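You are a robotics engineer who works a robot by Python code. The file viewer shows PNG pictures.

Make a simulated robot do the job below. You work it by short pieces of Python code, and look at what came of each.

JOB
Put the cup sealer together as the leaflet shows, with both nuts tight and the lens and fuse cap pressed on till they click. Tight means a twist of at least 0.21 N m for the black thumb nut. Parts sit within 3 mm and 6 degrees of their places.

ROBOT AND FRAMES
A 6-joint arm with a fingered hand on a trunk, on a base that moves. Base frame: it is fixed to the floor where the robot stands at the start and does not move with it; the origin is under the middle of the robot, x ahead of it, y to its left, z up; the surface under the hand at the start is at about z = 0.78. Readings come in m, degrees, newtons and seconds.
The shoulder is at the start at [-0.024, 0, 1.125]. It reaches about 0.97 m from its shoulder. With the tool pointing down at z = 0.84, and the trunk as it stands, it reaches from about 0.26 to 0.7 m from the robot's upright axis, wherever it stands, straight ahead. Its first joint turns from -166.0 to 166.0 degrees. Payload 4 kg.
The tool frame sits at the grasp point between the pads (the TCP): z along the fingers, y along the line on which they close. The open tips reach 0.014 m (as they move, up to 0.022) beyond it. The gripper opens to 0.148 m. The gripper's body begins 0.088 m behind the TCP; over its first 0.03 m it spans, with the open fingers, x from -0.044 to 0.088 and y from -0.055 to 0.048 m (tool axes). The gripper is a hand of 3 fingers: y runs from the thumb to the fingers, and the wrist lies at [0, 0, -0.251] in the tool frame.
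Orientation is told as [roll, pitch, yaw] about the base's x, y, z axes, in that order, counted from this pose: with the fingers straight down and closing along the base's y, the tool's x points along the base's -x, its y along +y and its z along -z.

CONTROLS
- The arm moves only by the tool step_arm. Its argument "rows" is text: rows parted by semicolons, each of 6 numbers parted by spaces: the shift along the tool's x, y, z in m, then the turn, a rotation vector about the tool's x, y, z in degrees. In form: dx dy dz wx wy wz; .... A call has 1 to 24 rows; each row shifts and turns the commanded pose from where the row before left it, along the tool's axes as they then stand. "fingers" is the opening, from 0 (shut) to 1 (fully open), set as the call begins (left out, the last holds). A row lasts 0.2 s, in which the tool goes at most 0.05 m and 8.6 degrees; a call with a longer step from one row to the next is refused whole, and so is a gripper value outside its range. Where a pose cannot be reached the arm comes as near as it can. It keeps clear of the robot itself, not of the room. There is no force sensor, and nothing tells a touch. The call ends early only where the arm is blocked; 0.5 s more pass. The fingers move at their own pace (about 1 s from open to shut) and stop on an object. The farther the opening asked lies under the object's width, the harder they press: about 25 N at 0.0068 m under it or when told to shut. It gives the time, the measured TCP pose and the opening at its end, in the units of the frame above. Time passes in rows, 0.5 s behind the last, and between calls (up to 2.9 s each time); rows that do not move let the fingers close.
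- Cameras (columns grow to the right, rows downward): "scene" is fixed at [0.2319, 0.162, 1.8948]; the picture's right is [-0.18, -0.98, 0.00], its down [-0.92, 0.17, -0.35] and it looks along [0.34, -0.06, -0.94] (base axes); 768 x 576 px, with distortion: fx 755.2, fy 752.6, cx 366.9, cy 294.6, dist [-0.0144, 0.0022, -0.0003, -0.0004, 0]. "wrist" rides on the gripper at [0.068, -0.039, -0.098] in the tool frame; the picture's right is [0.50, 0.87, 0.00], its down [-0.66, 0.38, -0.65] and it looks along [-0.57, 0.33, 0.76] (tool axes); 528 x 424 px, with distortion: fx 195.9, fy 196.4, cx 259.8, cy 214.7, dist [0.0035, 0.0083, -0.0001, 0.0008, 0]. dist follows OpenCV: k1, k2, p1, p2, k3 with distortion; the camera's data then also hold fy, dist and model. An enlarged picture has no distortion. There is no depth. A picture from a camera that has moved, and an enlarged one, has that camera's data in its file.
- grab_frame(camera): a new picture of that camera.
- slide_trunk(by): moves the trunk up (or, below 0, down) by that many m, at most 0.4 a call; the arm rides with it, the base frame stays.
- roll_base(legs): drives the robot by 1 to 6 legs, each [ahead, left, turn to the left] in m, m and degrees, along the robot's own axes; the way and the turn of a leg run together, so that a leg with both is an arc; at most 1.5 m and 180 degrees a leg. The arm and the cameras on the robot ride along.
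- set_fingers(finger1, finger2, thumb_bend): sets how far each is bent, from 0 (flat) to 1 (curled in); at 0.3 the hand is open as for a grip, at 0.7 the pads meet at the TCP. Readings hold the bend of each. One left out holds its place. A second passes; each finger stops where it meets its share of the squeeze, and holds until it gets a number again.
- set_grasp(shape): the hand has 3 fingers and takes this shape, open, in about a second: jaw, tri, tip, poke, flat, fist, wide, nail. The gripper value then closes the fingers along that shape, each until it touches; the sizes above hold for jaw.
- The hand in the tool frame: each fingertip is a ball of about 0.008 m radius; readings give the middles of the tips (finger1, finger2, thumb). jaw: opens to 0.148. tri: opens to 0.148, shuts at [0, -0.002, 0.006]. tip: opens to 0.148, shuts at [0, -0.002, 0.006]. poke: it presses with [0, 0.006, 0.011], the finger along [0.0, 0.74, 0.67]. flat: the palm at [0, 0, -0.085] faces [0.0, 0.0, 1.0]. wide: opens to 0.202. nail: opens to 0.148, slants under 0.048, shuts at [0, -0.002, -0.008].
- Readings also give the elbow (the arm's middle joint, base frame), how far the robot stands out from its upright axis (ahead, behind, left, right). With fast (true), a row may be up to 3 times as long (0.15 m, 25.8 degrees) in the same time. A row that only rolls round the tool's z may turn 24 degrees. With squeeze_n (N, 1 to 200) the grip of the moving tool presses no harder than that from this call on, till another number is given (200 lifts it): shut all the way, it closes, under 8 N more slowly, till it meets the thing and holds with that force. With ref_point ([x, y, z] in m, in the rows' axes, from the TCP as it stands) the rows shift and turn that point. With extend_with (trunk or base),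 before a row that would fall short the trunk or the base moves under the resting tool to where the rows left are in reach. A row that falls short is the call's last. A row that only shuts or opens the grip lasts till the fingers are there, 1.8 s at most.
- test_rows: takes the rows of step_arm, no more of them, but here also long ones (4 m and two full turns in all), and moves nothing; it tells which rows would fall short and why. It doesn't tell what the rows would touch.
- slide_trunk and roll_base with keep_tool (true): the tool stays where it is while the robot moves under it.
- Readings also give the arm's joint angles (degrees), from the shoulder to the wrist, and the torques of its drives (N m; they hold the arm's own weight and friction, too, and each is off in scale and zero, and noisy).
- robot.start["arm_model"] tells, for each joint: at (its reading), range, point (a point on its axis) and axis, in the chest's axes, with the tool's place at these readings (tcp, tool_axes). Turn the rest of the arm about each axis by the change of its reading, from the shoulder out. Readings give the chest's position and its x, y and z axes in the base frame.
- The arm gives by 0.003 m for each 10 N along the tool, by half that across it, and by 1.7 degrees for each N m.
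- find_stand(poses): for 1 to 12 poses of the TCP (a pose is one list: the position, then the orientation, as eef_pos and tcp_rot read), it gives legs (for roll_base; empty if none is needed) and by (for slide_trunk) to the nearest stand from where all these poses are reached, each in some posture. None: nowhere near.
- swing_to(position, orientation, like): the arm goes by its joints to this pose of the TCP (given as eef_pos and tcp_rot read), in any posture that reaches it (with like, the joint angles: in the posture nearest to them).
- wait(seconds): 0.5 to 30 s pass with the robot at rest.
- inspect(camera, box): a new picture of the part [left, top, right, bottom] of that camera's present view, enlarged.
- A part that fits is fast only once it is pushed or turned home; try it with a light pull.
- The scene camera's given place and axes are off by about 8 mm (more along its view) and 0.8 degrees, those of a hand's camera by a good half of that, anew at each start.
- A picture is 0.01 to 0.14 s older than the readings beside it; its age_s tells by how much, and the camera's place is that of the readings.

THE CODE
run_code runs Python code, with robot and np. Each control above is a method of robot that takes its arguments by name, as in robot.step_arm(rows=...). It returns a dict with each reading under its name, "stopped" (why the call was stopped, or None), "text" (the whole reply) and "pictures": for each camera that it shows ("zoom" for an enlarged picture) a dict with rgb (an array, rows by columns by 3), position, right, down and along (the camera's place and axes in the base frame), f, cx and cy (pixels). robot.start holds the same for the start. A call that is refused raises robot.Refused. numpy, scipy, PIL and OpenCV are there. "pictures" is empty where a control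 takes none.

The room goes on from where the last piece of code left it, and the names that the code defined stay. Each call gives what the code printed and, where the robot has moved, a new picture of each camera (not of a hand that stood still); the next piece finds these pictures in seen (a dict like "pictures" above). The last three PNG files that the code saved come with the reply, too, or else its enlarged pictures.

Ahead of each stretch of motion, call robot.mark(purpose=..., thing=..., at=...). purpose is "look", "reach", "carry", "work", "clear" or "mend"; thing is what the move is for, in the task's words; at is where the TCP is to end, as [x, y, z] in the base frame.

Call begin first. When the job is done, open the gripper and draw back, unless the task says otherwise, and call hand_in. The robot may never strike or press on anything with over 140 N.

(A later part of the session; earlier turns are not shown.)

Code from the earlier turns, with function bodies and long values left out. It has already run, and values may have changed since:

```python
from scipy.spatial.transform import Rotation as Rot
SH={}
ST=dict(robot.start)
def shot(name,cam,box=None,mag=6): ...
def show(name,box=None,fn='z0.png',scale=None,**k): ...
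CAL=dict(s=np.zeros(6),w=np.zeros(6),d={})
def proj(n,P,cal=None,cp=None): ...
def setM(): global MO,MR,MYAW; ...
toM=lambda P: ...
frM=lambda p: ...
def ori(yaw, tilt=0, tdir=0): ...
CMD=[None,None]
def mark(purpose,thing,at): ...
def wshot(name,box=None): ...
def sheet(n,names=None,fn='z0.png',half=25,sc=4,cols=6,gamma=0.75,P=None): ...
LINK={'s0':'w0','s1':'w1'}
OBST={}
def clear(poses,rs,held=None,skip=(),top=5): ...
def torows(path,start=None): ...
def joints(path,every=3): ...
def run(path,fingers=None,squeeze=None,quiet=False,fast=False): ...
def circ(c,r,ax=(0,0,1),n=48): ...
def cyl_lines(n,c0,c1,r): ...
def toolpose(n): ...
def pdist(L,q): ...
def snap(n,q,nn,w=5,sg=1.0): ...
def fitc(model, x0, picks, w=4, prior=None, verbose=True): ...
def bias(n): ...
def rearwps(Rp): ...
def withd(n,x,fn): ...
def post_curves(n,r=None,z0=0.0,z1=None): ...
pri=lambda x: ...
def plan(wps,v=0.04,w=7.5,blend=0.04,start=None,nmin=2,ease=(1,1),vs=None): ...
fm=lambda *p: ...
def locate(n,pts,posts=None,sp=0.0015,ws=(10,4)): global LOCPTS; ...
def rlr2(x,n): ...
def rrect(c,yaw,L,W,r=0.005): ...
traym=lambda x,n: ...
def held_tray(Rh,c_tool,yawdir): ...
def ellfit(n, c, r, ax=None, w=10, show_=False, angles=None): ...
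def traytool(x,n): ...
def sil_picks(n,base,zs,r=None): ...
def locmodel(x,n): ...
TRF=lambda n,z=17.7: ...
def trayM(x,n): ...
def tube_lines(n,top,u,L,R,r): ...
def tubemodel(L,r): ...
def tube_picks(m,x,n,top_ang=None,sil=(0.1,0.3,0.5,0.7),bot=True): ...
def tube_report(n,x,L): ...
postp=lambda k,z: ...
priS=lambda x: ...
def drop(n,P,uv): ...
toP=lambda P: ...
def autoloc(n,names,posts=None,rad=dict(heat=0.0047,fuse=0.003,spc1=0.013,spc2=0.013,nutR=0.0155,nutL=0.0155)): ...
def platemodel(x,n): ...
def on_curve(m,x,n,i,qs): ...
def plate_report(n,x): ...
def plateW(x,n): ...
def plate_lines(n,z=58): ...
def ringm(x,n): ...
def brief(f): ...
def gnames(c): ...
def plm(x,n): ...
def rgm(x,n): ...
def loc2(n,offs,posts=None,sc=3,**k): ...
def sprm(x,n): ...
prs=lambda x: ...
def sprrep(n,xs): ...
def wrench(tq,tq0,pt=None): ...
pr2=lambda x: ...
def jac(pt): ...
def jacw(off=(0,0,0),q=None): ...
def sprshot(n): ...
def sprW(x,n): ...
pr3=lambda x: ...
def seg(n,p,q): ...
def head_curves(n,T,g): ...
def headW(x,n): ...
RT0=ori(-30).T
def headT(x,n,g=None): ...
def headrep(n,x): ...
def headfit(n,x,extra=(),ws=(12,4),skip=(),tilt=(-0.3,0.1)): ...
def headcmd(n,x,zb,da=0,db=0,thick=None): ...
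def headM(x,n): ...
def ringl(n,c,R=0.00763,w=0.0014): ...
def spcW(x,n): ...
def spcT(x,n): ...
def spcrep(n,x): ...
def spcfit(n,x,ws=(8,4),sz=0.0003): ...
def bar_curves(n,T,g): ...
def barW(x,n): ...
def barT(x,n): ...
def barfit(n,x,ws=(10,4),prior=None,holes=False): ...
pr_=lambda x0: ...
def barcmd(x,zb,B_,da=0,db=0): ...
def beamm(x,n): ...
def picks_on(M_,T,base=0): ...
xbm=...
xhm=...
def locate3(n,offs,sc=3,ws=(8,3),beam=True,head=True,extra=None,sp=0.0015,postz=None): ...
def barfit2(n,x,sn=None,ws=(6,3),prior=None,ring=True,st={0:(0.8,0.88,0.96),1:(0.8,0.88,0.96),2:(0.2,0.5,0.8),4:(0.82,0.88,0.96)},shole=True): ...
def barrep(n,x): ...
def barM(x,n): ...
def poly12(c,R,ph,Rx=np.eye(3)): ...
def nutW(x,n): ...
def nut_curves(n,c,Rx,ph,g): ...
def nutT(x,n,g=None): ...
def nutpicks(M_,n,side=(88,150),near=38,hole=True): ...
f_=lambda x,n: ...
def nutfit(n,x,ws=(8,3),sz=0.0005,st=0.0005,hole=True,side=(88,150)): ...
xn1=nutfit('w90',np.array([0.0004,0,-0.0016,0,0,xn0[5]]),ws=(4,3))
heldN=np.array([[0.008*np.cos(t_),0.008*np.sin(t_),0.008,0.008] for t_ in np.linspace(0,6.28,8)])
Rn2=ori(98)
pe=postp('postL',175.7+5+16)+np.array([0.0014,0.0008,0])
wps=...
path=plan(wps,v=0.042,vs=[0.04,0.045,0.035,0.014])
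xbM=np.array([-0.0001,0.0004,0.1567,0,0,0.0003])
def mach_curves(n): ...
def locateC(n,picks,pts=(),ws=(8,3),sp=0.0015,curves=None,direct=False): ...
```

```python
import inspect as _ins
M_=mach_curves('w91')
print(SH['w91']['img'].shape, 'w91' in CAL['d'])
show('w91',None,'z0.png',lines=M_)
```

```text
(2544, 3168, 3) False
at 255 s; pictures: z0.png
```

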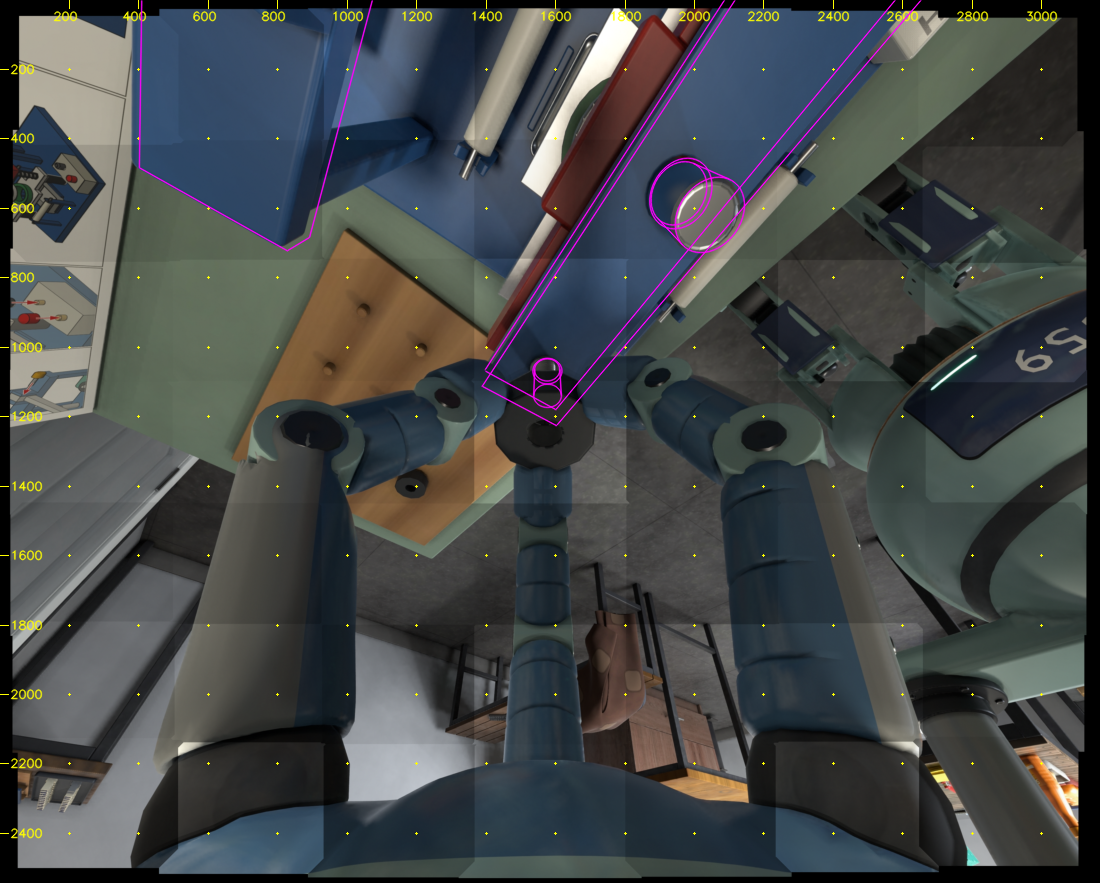

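```python
show('w91',[1380,930,1780,1400],'z0.png',gamma=0.55)
show('w91',[1380,930,1780,1400],'z1.png',gamma=0.55,lines=M_)
show('w91',[1780,400,2230,800],'z2.png',gamma=0.7,lines=M_)
```

```text
at 255 s; pictures: z0.png, z1.png, z2.png
```

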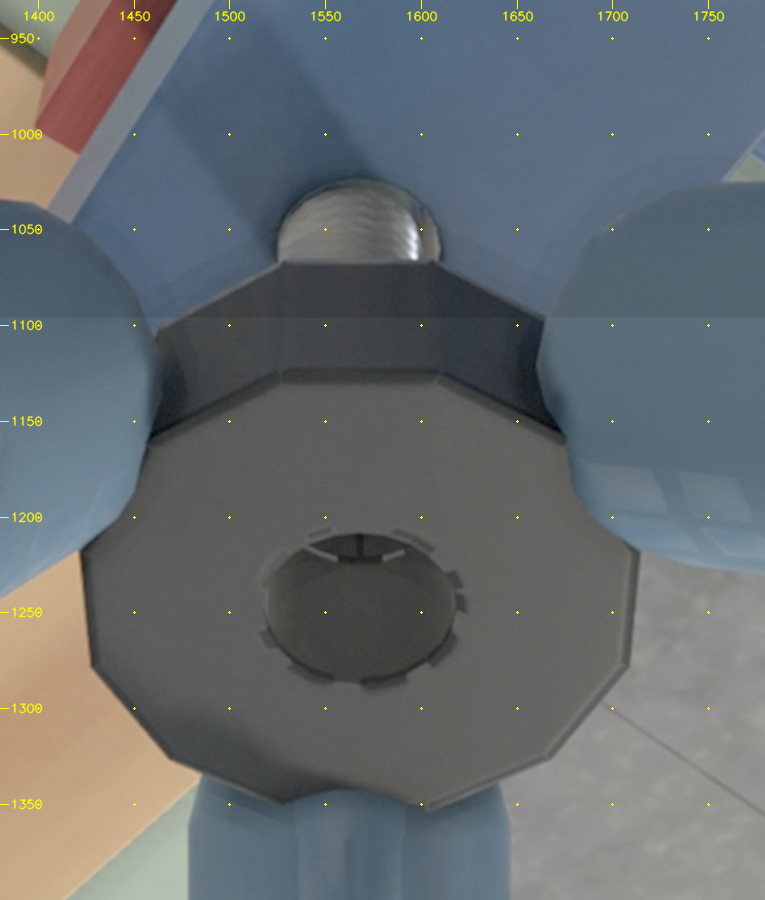

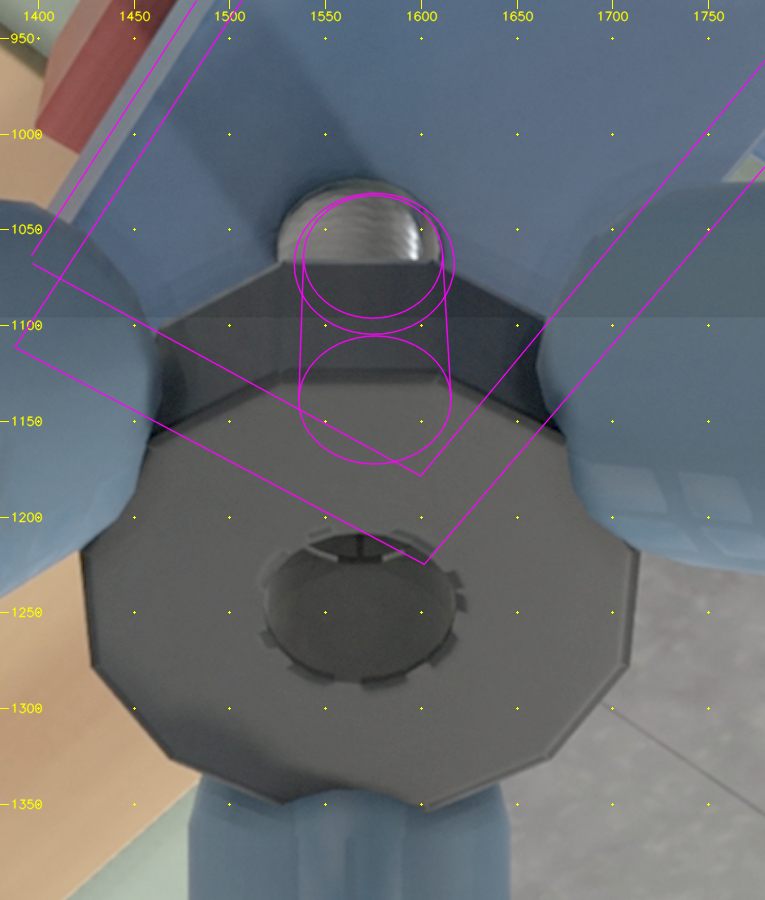

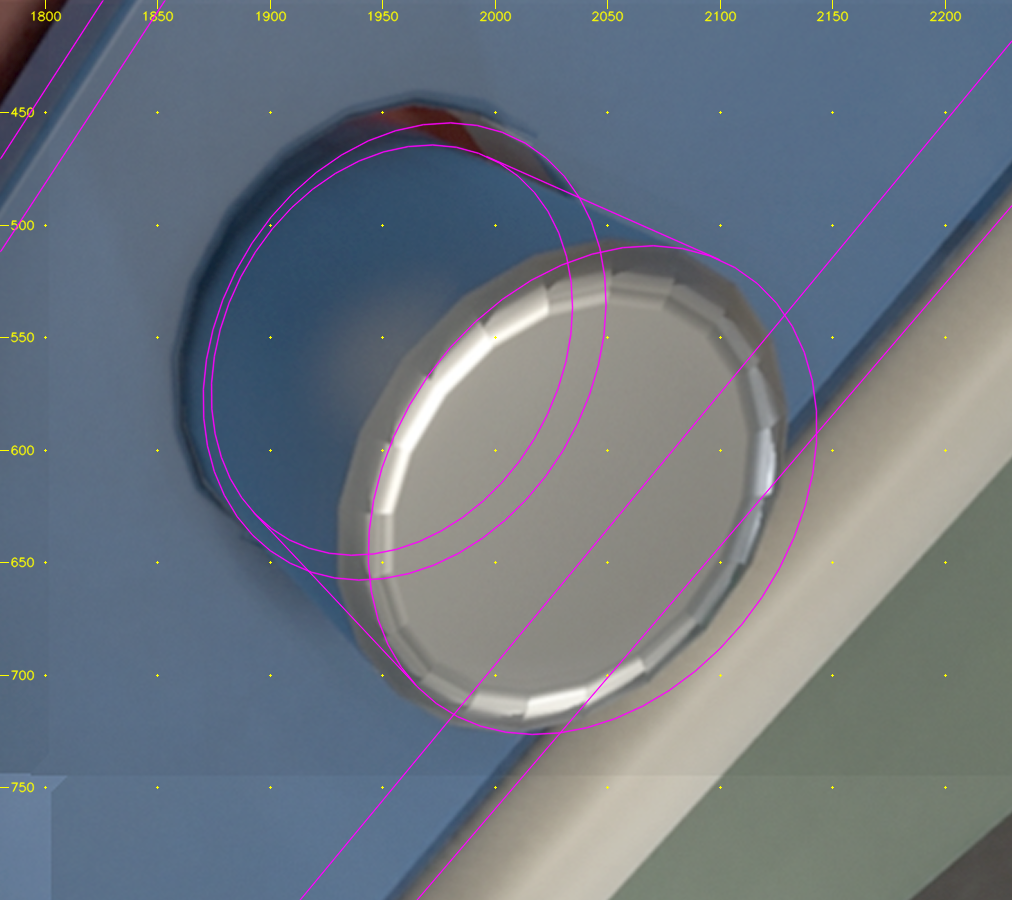

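```python
n='w91'
for i,L in enumerate(M_): print(i,np.round(L[0]),np.round(L[-1]),len(L))
picks=[(0,(2200,505)),(0,(2160,552)),(0,(2010,738)),(0,(1965,790)),(0,(1770,1012)),
       (17,(1931,640)),(17,(1955,565)),(17,(2010,519)),(17,(2105,525)),(17,(2130,590)),(17,(2112,665)),(17,(2060,714)),(17,(1965,713)),
       (9,(1857,570)),(9,(1885,490)),(9,(1965,441)),
       (7,(1525,1060)),(7,(1540,1032)),(7,(1568,1023)),(7,(1597,1033)),(7,(1610,1060))]
for i,q in picks: print(i,q,round(pdist(M_[i],np.array(q,float))[0],1),end=' | ')
```

```text
0 [3168. -604.] [1601. 1224.] 2
1 [ 2937. -1255.] [1388. 1111.] 2
2 [1601. 1224.] [1388. 1111.] 2
3 [3168. -604.] [ 2937. -1255.] 2
4 [3000. -512.] [1600. 1178.] 2
5 [1600. 1178.] [1397. 1067.] 2
6 [3000. -512.] [ 2768. -1067.] 2
7 [1550. 1097.] [1550. 1097.] 49
8 [2617. -321.] [2617. -321.] 49
9 [1892.  638.] [1892.  638.] 49
10 [ 1759. -2602.] [890. 682.] 2
11 [  502. -6720.] [400. 482.] 2
12 [ 1818. -3467.] [  502. -6720.] 2
13 [826. 721.] [400. 482.] 2
14 [ 1759. -2602.] [ 1818. -3467.] 2
15 [890. 682.] [826. 721.] 2
16 [1893.  628.] [1893.  628.] 49
17 [1965.  705.] [1965.  705.] 49
18 [1893.  628.] [1965.  704.] 2
19 [1996.  469.] [2100.  515.] 2
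20 [1552. 1089.] [1552. 1089.] 49
21 [1551. 1165.] [1551. 1165.] 49
22 [1538. 1063.] [1536. 1138.] 2
23 [1611. 1062.] [1615. 1137.] 2
24 [2635. -339.] [2635. -339.] 49
25 [2845. -460.] [2845. -460.] 49
26 [2697. -323.] [2917. -440.] 2
27 [2718. -541.] [2963. -715.] 2
28 [ 2778. -1071.] [1396. 1063.] 2
0 (2200, 505) 13.4 | 0 (2160, 552) 13.2 | 0 (2010, 738) 6.1 | 0 (1965, 790) 6.5 | 0 (1770, 1012) 10.1 | 17 (1931, 640) 12.7 | 17 (1955, 565) 13.7 | 17 (2010, 519) 7.7 | 17 (2105, 525) -6.0 | 17 (2130, 590) -12.7 | 17 (2112, 665) -5.3 | 17 (2060, 714) -1.9 | 17 (1965, 713) 6.2 | 9 (1857, 570) 13.4 | 9 (1885, 490) 16.0 | 9 (1965, 441) 14.5 | 7 (1525, 1060) 9.2 | 7 (1540, 1032) 11.1 | 7 (1568, 1023) 8.3 | 7 (1597, 1033) 2.7 | 7 (1610, 1060) -6.0 |
at 255 s; pictures: none, as the robot has not moved
```

```python
picks2=picks+[(1,tuple(M_[1][1]*(1-t)+M_[1][0]*t+np.array([-7,-5]))) for t in (0.06,0.12,0.2,0.3,0.4)]
locateC(n,picks2,ws=(8,3))
M2=mach_curves(n)
xn91=nutfit(n,xn1.copy())
show(n,[1380,930,1780,1400],'z0.png',gamma=0.55,lines=M2+nutT(xn91,n))
show(n,[1780,400,2230,800],'z1.png',gamma=0.7,lines=M2)
show(n,[300,0,1200,800],'z2.png',gamma=0.7,lines=M2)
tp,tR=toolpose(n); c=tp+tR@(RT0@xn91[:3]); print('nut top centre',toM(c)*1e3,'post',toM(postp('postL',175.7))*1e3)
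```

```text
fit [-0.83 -0.51  1.21  5.31  5.34  1.41] sd [0.1  0.07 0.18 2.2  1.67 1.16] 
  res [ 0.5  0.2 -0.3 -0.4  1.8  0.8 -0.1 -0.5 -0.3  1.7  1.5 -1.8  2.4  0.7  2.9  1.7  1.1 -2.   0.2  1.7  0.1  1.5 -1.1 -1.1 -1.  -0.5 -0.6 -0.3  0.8  2.   2.
  0.5]
bias [-0.69 -1.27  2.04] [0.45 0.02 0.08]
fit [ 1.18  0.25 -1.66  0.12  0.05  4.03] sd [0.16 0.1  0.23 0.19 0.12 0.3 ] 
  res [ 0.2  0.3  0.2  0.5 -1.5 -0.3 -1.2 -0.2 -1.1 -0.1 -1.4 -0.4  0.4  0.3  0.4  0.2  1.9  1.9  2.2  2.5  2.3  2.1 -0.4 -0.1  0.3]
nut top centre [ -0.1897  70.2988 197.0829] post [ -0.      69.9626 175.7   ]
at 255 s; pictures: z0.png, z1.png, z2.png
```

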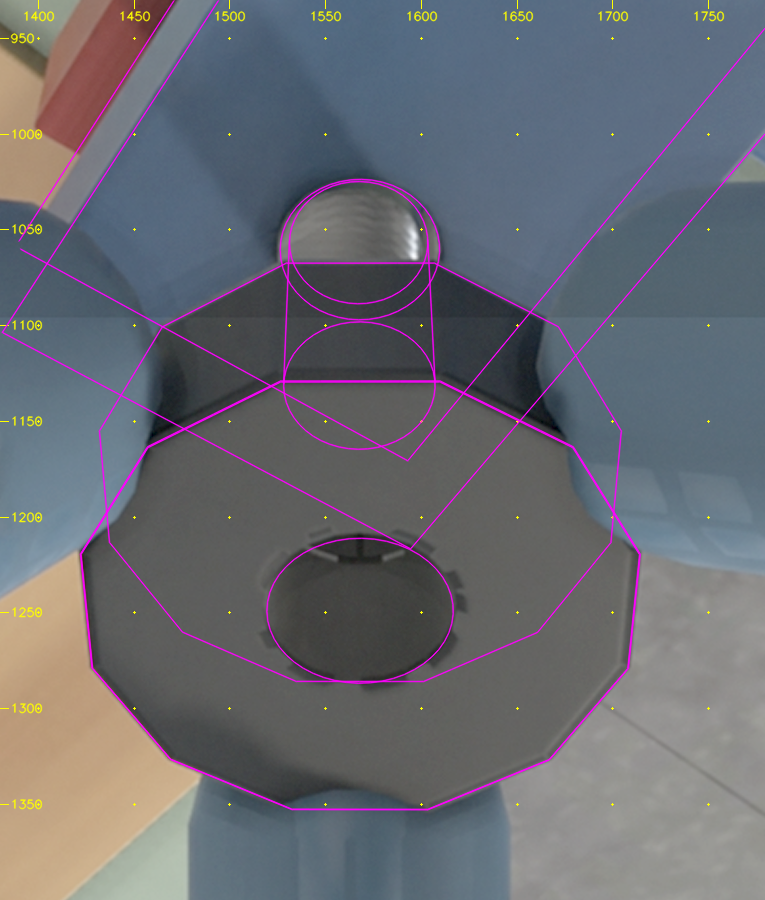

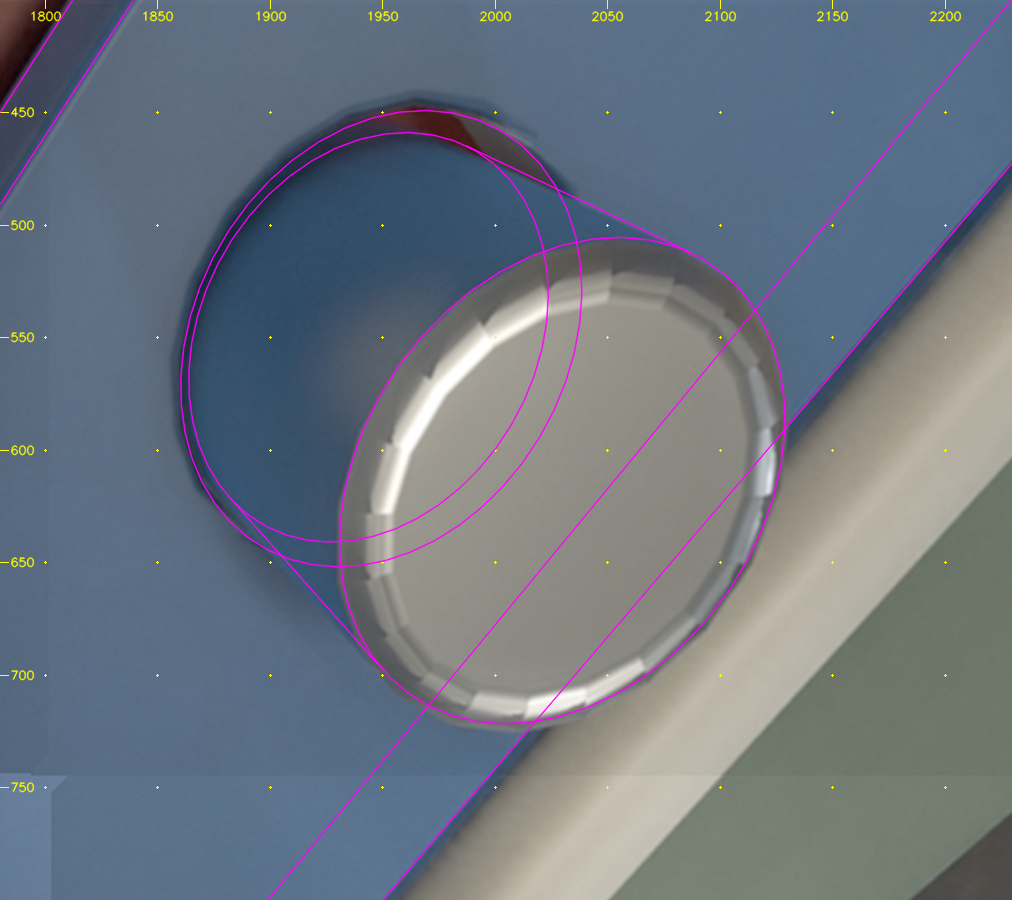

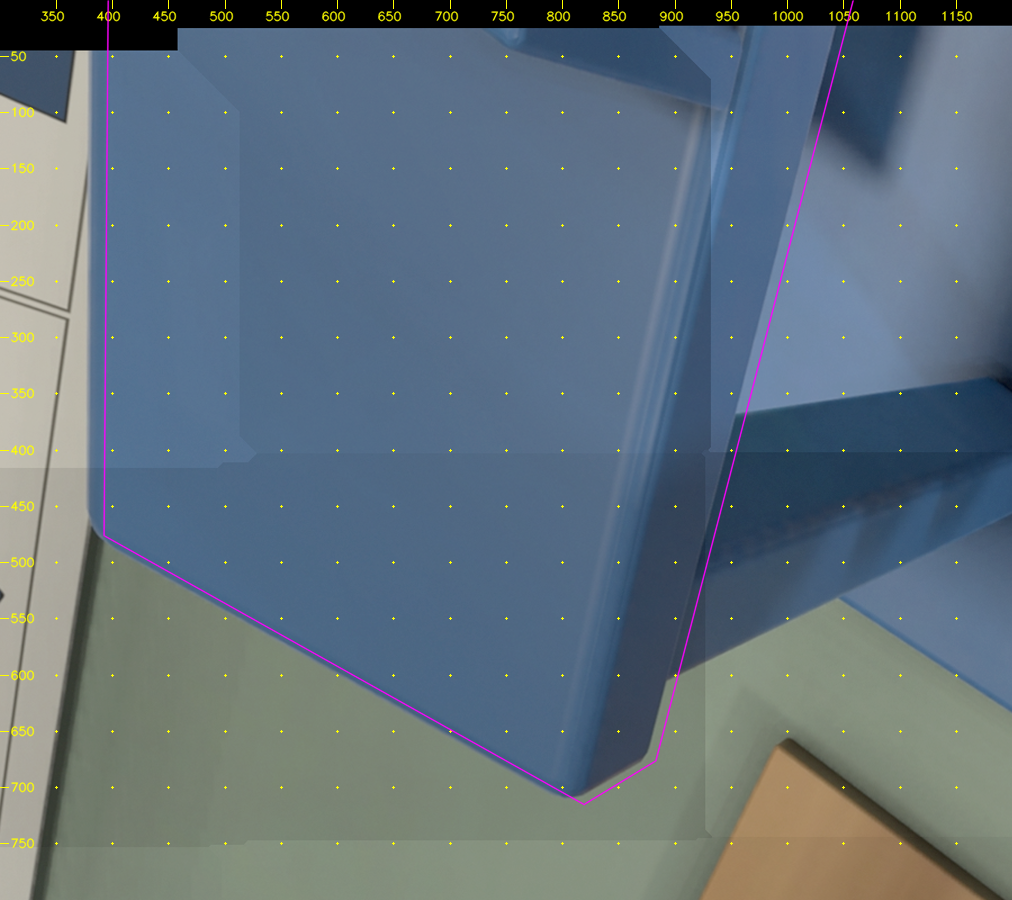

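```python
print(ST['joint torques'])
cor=MR@np.array([0.0002,-0.0003,0]) if MR.shape==(3,3) else None
print(cor)
pN=CMD[0]+cor
mark('carry','black thumb nut',postp('postL',175))
run(plan([(pN+[0,0,-0.002],CMD[1],0.001),(pN+[0,0,-0.011],CMD[1])],v=0.0025))
wshot('w92',[180,100,360,260])
show('w92',[1380,930,1780,1400],'z0.png',gamma=0.55)
```

```text
[-0.56, -15.64, -0.47, -5.75, -0.16, -0.21, -0.18]
[ 0.0002 -0.0003  0.    ]
t=256.7 p=[0.4776 0.1685 0.9854] rot=[-0.3, -0.1, 97.9] gap=0.0287 bend=[0.63, 0.64, 0.62] stop=None
   err mm=[-0.7 -0.9 -0.4] deg=[ 0.14 -0.28 -0.1 ]
   q=[-22.7, 15.9, 0.0, 112.4, -4.1, 44.4, -162.4] tq=[-0.24, -15.83, -0.39, -5.63, -0.11, -0.21, -0.21]
   tips=[[0.0186, 0.0102, 0.0057], [-0.0185, 0.0093, 0.0055], [-0.0002, -0.021, 0.0048]] chest=[0.0274, -0.0012, 1.1299]
w92 mount as told [ 0.0677 -0.0378 -0.0981] [-0.03  0.02  0.03]
at 257 s; pictures: scene, wrist, z0.png
```

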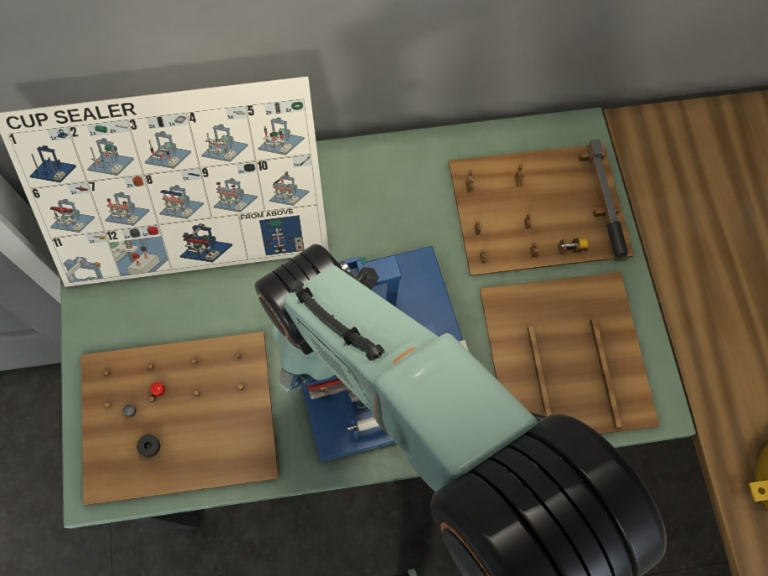

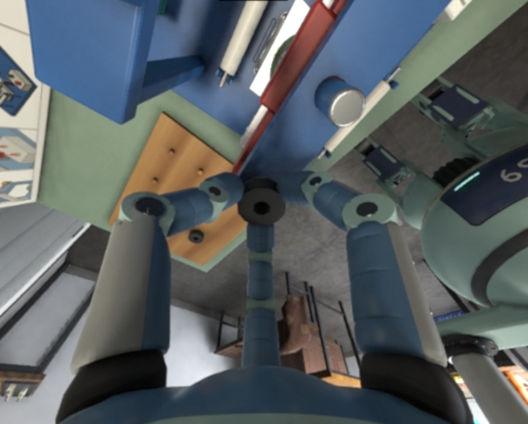

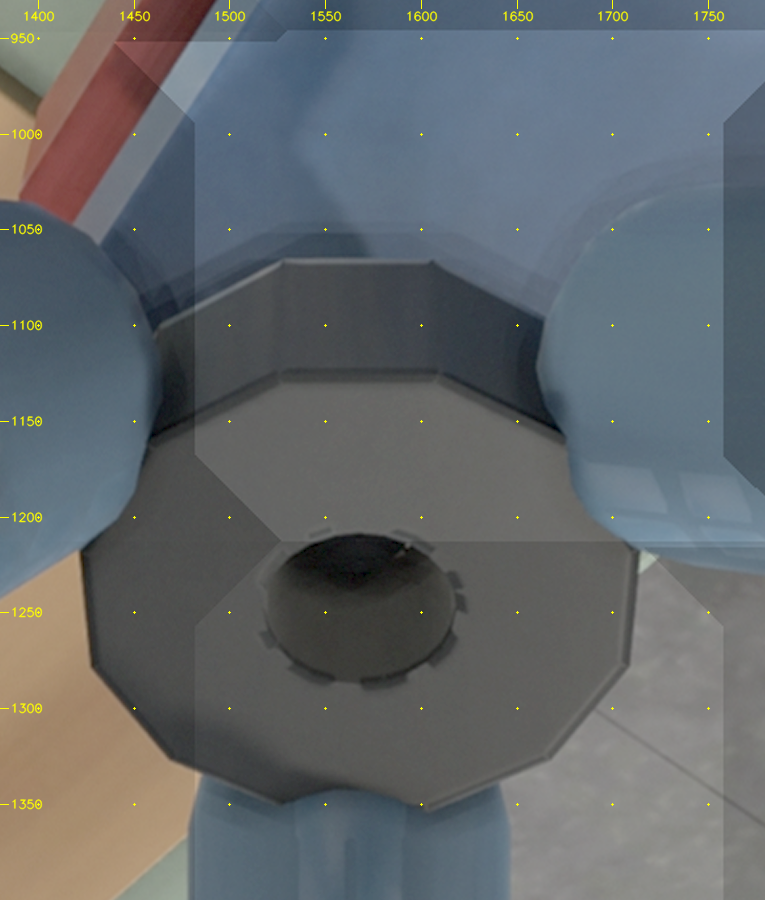

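```python
run(plan([(CMD[0]+[0,0,-0.006],CMD[1])],v=0.002))
wshot('w93',[180,60,400,260])
show('w93',[1380,930,1780,1400],'z0.png',gamma=0.55)
```

```text
t=258.0 p=[0.4767 0.1681 0.9808] rot=[-0.4, -0.1, 98.0] gap=0.0286 bend=[0.63, 0.64, 0.62] stop=None
   err mm=[-1.6 -1.3  1. ] deg=[ 0.15 -0.38 -0.  ]
   q=[-22.7, 16.4, 0.0, 112.7, -4.2, 43.5, -162.4] tq=[0.28, -15.49, -0.43, -5.24, -0.15, 0.02, -0.21]
   tips=[[0.0186, 0.0102, 0.0057], [-0.0185, 0.0093, 0.0055], [-0.0002, -0.021, 0.0048]] chest=[0.0275, -0.0012, 1.1299]
w93 mount as told [ 0.0676 -0.0388 -0.0951] [-0.06  0.03  0.06]
at 258 s; pictures: scene, wrist, z0.png
```

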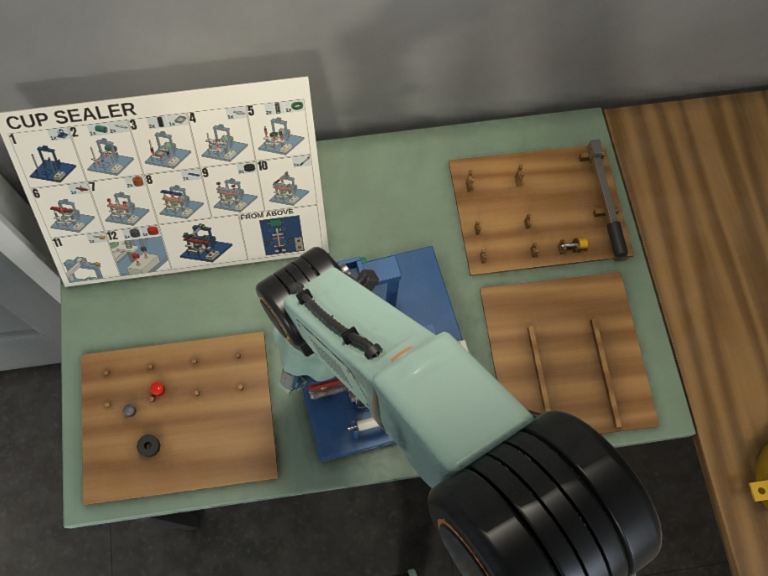

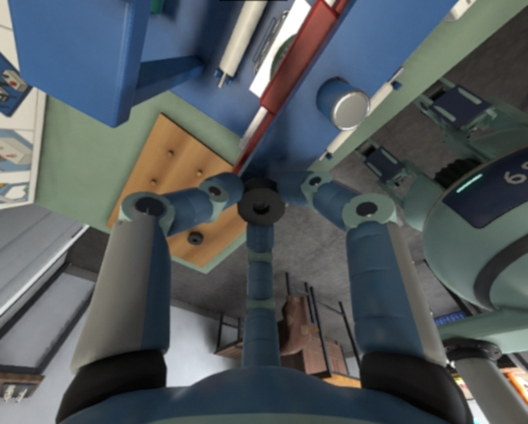

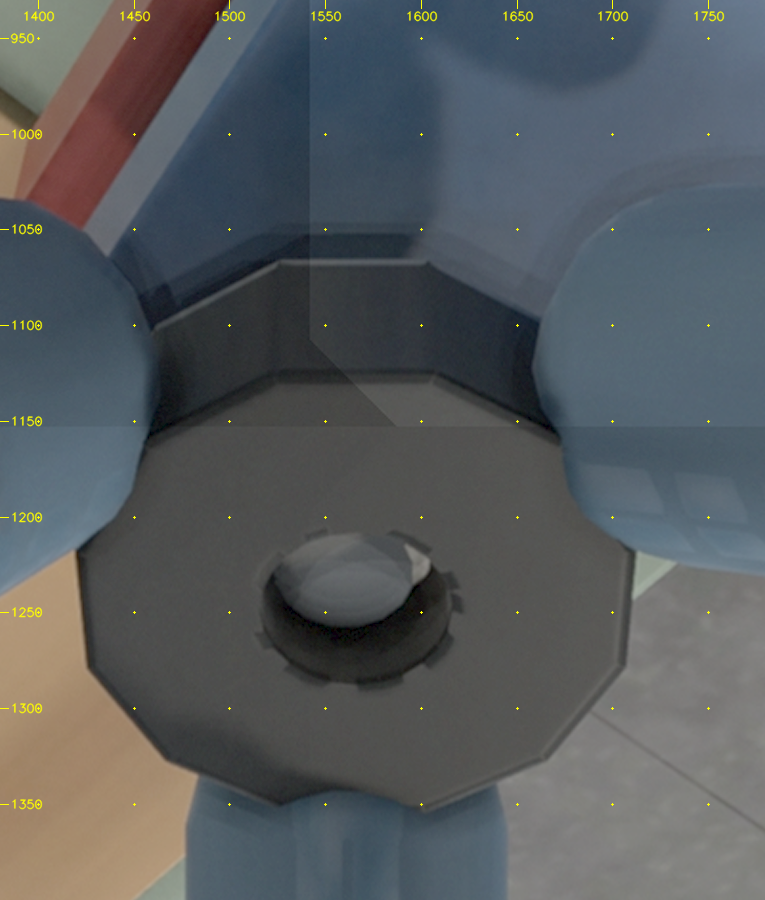

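```python
run(plan([(CMD[0]+[0.0001,0.0002,-0.005],CMD[1])],v=0.002))
wshot('w94',[180,60,400,260])
show('w94',[1380,930,1780,1400],'z0.png',gamma=0.55)
```

```text
t=259.2 p=[0.4777 0.1686 0.9769] rot=[-0.5, -0.1, 98.0] gap=0.0282 bend=[0.64, 0.64, 0.62] stop=None
   err mm=[-0.7 -1.   2.1] deg=[ 0.17 -0.48 -0.  ]
   q=[-22.7, 16.8, 0.0, 112.7, -4.3, 43.0, -162.3] tq=[-0.08, -12.69, -0.26, -3.67, -0.2, -0.13, -0.19]
   tips=[[0.018, 0.0094, 0.0045], [-0.0185, 0.0093, 0.0055], [-0.0002, -0.021, 0.0048]] chest=[0.0271, -0.0013, 1.1299]
w94 mount as told [ 0.0678 -0.0373 -0.0979] [ 0.02 -0.02  0.07]
at 259 s; pictures: scene, wrist, z0.png
```

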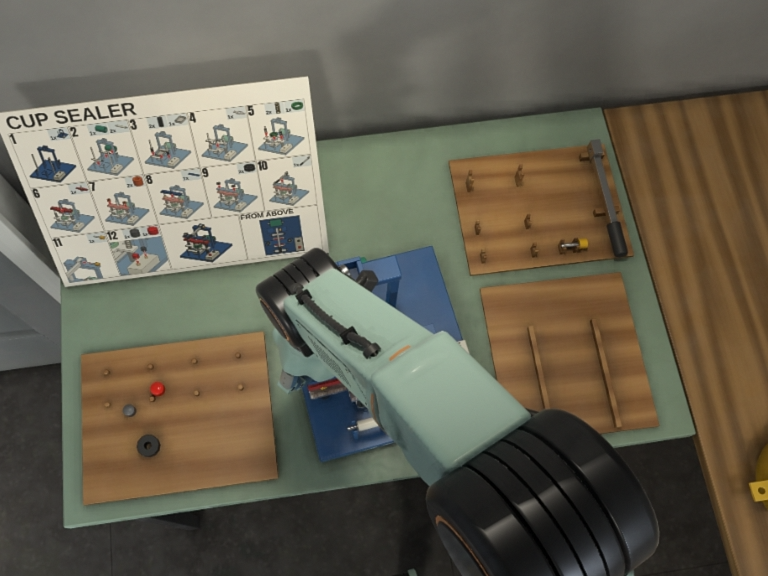

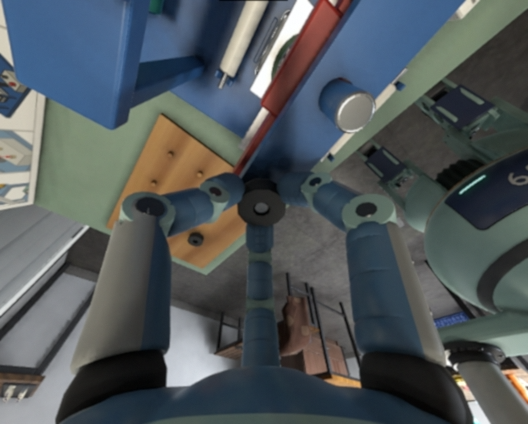

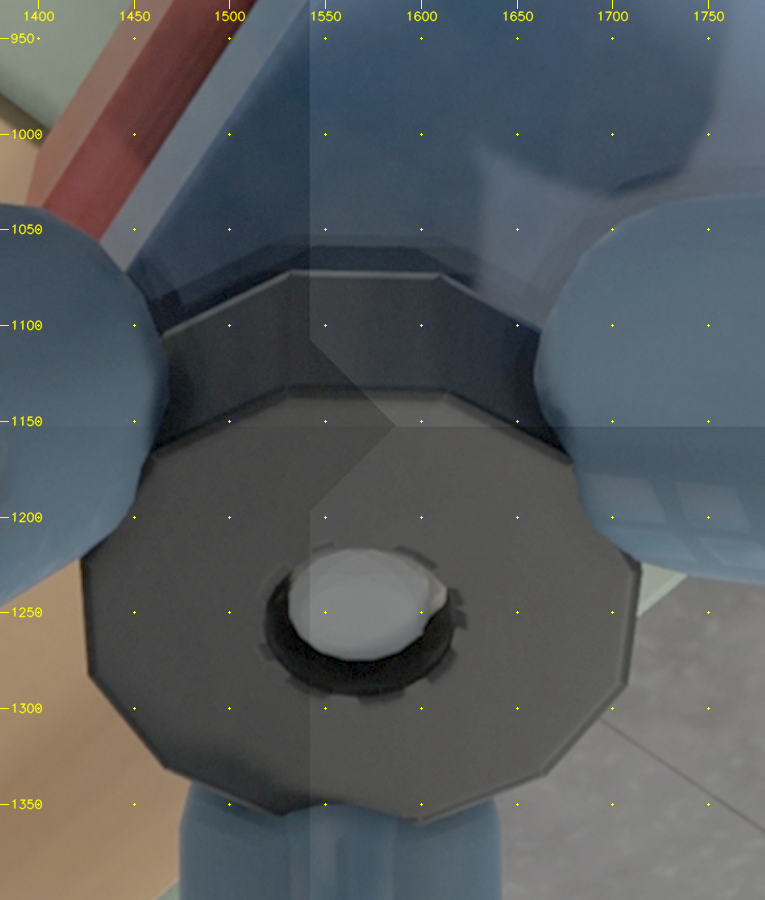

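```python
n='w94'
CAL['d'][n]=CAL['d']['w91'].copy()
M_=mach_curves(n)
show(n,[1780,400,2330,900],'z0.png',gamma=0.7,lines=M_)
xn=nutfit(n,xn91.copy(),ws=(12,4),sz=0.002)
show(n,[1380,930,1780,1400],'z1.png',gamma=0.55,lines=M_+nutT(xn,n)+[proj(n,circ(postp('postL',175.7),0.0042))])
tp,tR=toolpose(n); c=tp+tR@(RT0@xn[:3]); print('nut top centre',toM(c)*1e3)
```

```text
fit [ 0.93  0.39 -0.22 -0.19  0.33  3.44] sd [0.22 0.07 0.29 0.14 0.12 0.3 ] 
  res [ 1.4  1.1  0.2 -0.9  0.3 -3.6 -2.   0.3 -2.1  0.2 -0.9  0.8  0.4  0.1  0.   0.3 -0.6  0.8  1.3  1.1  1.6  1.1 -0.6  0.7 -0.6  0.6]
nut top centre [ -0.6909  69.7458 177.8203]
at 259 s; pictures: z0.png, z1.png
```

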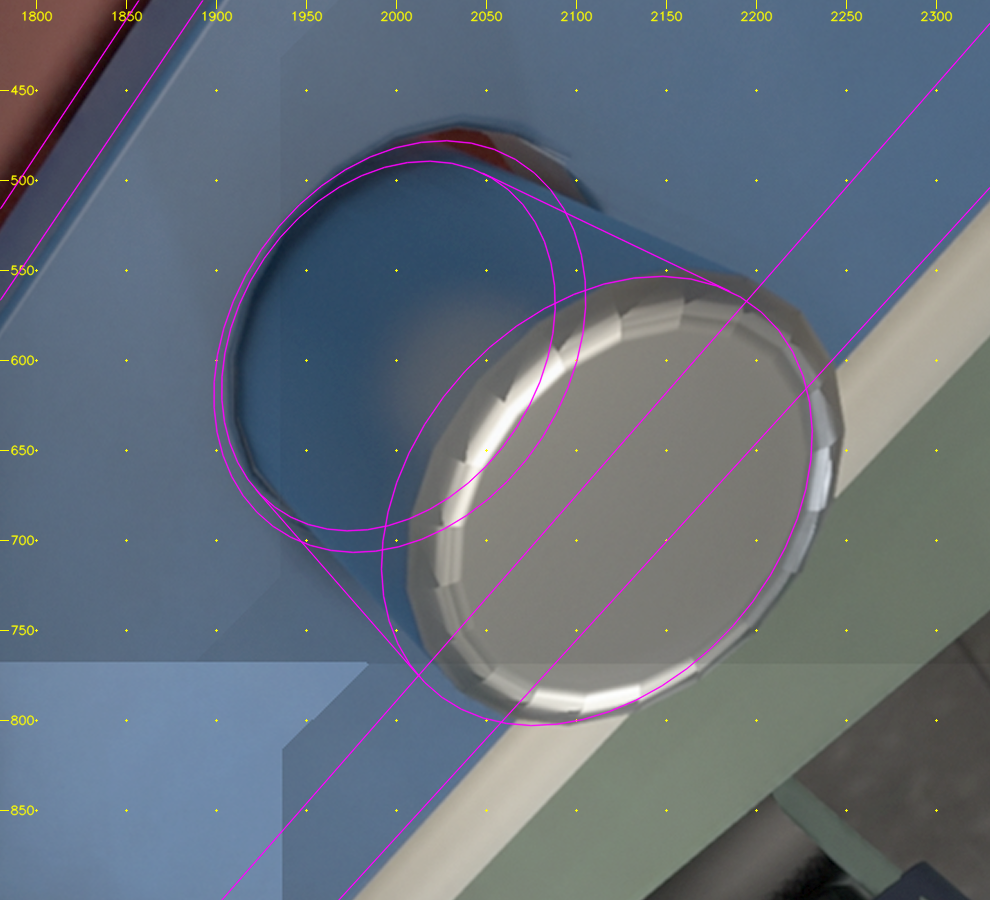

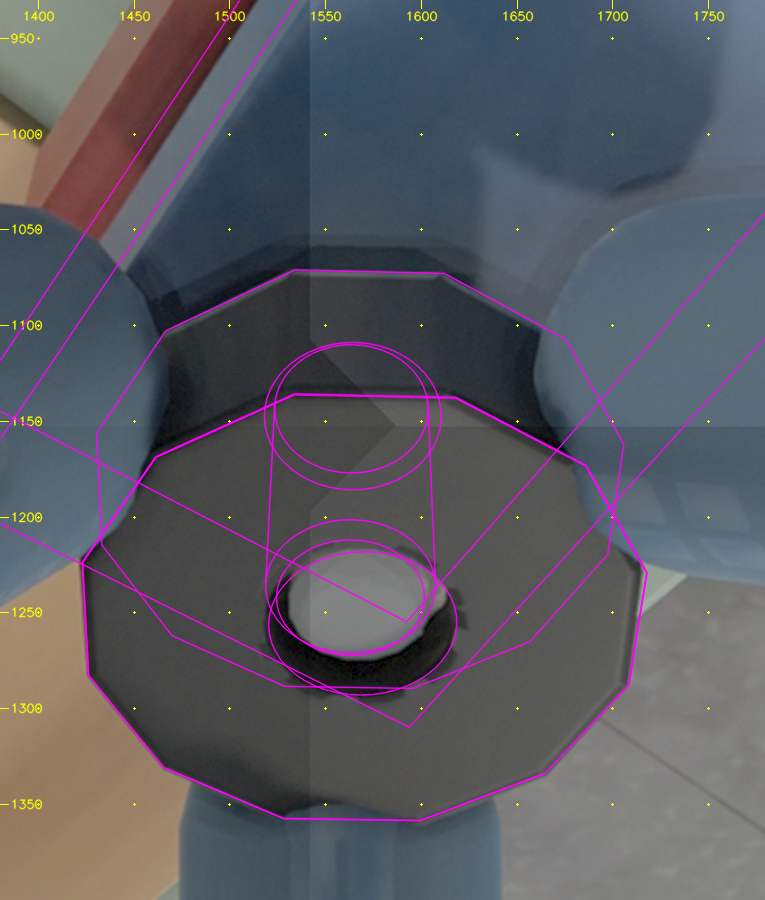

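```python
def rollpath(deg,dz=0.0,step=20,ease=True,dxy=(0,0)):
    n=max(1,int(np.ceil(abs(deg)/step))+(1 if ease and abs(deg)>step else 0))
    w=np.ones(n)
    if ease and n>2: w[0]=w[-1]=0.5
    s=np.cumsum(w)/w.sum()
    return [(CMD[0]+np.array([dxy[0],dxy[1],dz])*t, Rot.from_rotvec([0,0,-np.radians(deg*t)]).as_matrix()@CMD[1]) for t in s]
mark('work','black thumb nut',postp('postL',176))
P=rollpath(180,-0.0005)
joints(P)
try:
    run(P)
except robot.Refused as e:
    print('REF',e)
```

```text
10 rows; q end [-23.  18. 112.  -4.  43.  18.] min [ -23.   18.  112.   -4.   43. -152.] max [-23.  18. 112.  -4.  43.  18.] maxstep [ 0.  0.  0.  0.  0. 20.] err 0.0
t=261.7 p=[0.4762 0.1693 0.9753] rot=[0.3, 0.0, -82.0] gap=0.0284 bend=[0.64, 0.64, 0.62] stop=None
   err mm=[-2.2 -0.3  1. ] deg=[ 0.04 -0.3   0.  ]
   q=[-22.8, 16.9, 0.0, 112.7, -4.3, 43.2, 17.8] tq=[-0.12, -13.31, -0.42, -4.51, -0.23, -0.01, -0.17]
   tips=[[0.018, 0.0094, 0.0045], [-0.0185, 0.0093, 0.0055], [-0.0002, -0.021, 0.0048]] chest=[0.0271, -0.0013, 1.1299]
at 262 s; pictures: scene, wrist
```

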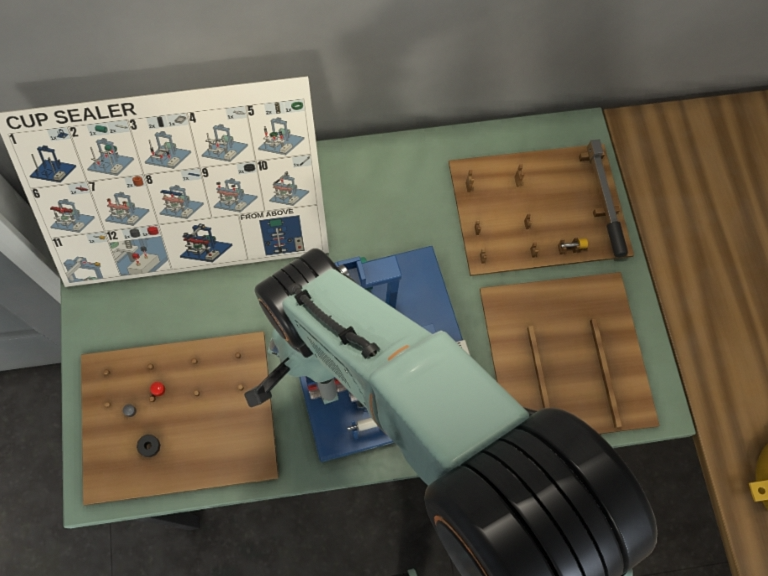

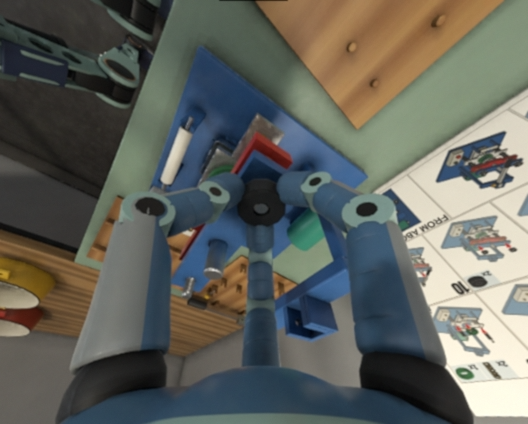

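```python
wshot('w95')
n='w95'
xn=nutfit(n,xn.copy(),ws=(12,4),sz=0.002)
show(n,[1380,930,1780,1400],'z0.png',gamma=0.55)
show(n,[900,500,2200,2100],'z1.png',gamma=0.7)
```

```text
w95 mount as told [ 0.0688 -0.0401 -0.0986] [0.04 0.04 0.02]
fit [0.95 0.11 0.01 0.17 0.2  4.35] sd [0.17 0.08 0.24 0.16 0.1  0.26] 
  res [-0.1 -0.1 -0.2  0.3  1.6  0.2  0.9  0.2  0.4  0.1 -0.7 -0.  -1.  -0.2 -0.1  0.  -4.  -3.4 -2.7 -3.5  1.7  0.4  0.1  0.7 -0.3]
at 262 s; pictures: z0.png, z1.png
```

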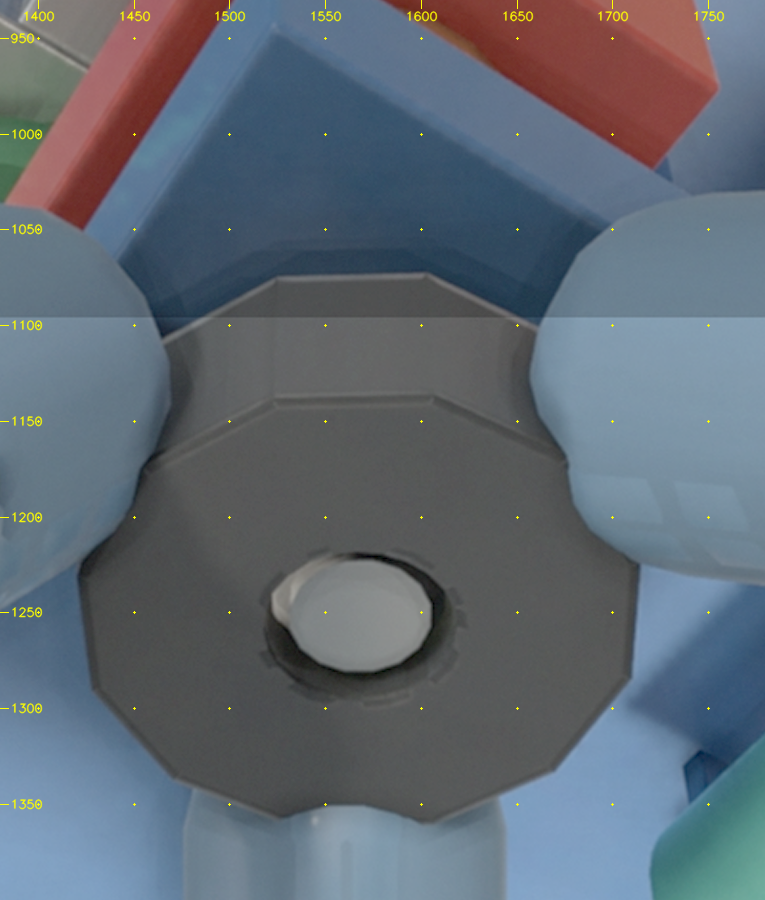

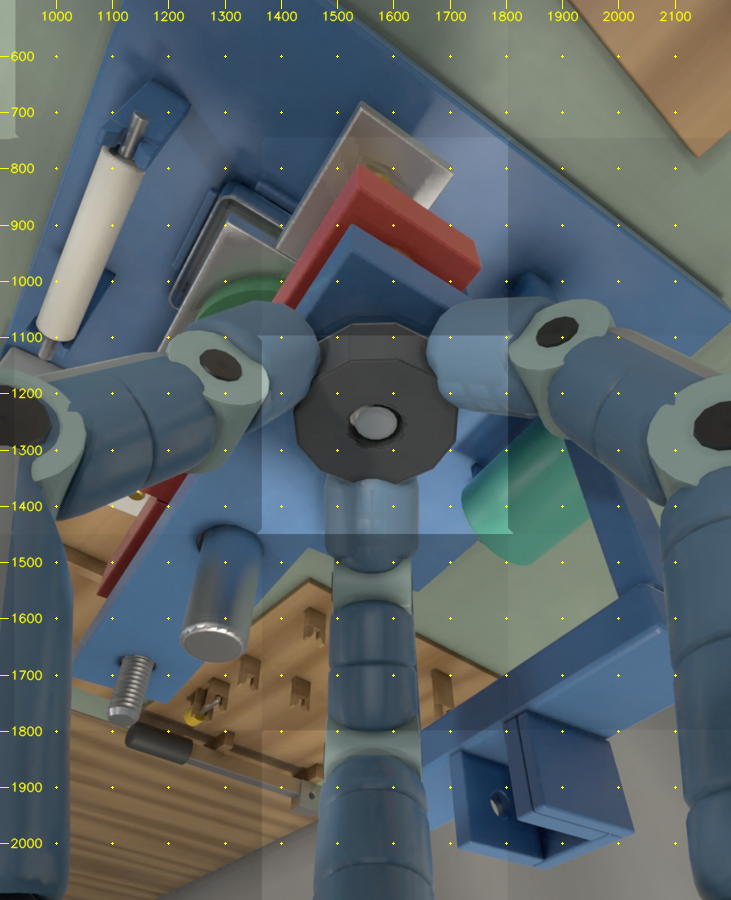

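```python
P=rollpath(150,-0.0005)
joints(P)
run(P)
wshot('w96')
n='w96'
xn=nutfit(n,xn.copy(),ws=(12,4),sz=0.002)
show(n,[1380,930,1780,1400],'z0.png',gamma=0.55)
```

```text
9 rows; q end [-23.  18. 112.  -4.  43. 168.] min [-23.  18. 112.  -4.  43.  27.] max [-23.  18. 112.  -4.  43. 168.] maxstep [ 0.  0.  0.  0.  0. 19.] err 0.0
t=263.8 p=[0.4783 0.1697 0.9741] rot=[-0.5, 0.0, 128.2] gap=0.0286 bend=[0.64, 0.64, 0.62] stop=None
   err mm=[-0.1  0.1  0.3] deg=[ 0.31 -0.39  0.2 ]
   q=[-22.6, 17.0, 0.0, 112.8, -4.1, 42.8, 167.3] tq=[-0.16, -13.07, -0.45, -4.62, -0.25, -0.11, -0.24]
   tips=[[0.0174, 0.0098, 0.0052], [-0.0185, 0.0093, 0.0055], [-0.0002, -0.021, 0.0048]] chest=[0.0272, -0.0013, 1.1299]
w96 mount as told [ 0.0677 -0.0372 -0.0991] [-0.    0.07  0.06]
fit [0.99 0.16 0.68 0.04 0.67 4.3 ] sd [0.22 0.08 0.3  0.15 0.11 0.29] 
  res [ 0.9 -0.3 -1.1 -1.7 -0.5 -0.1  1.1  0.7  1.2  0.7  0.4  0.6 -0.6 -0.6  0.  -0.2  2.9 -4.8 -4.  -3.7 -3.9 -3.5  0.3 -0.3  0.9]
at 264 s; pictures: scene, wrist, z0.png
```

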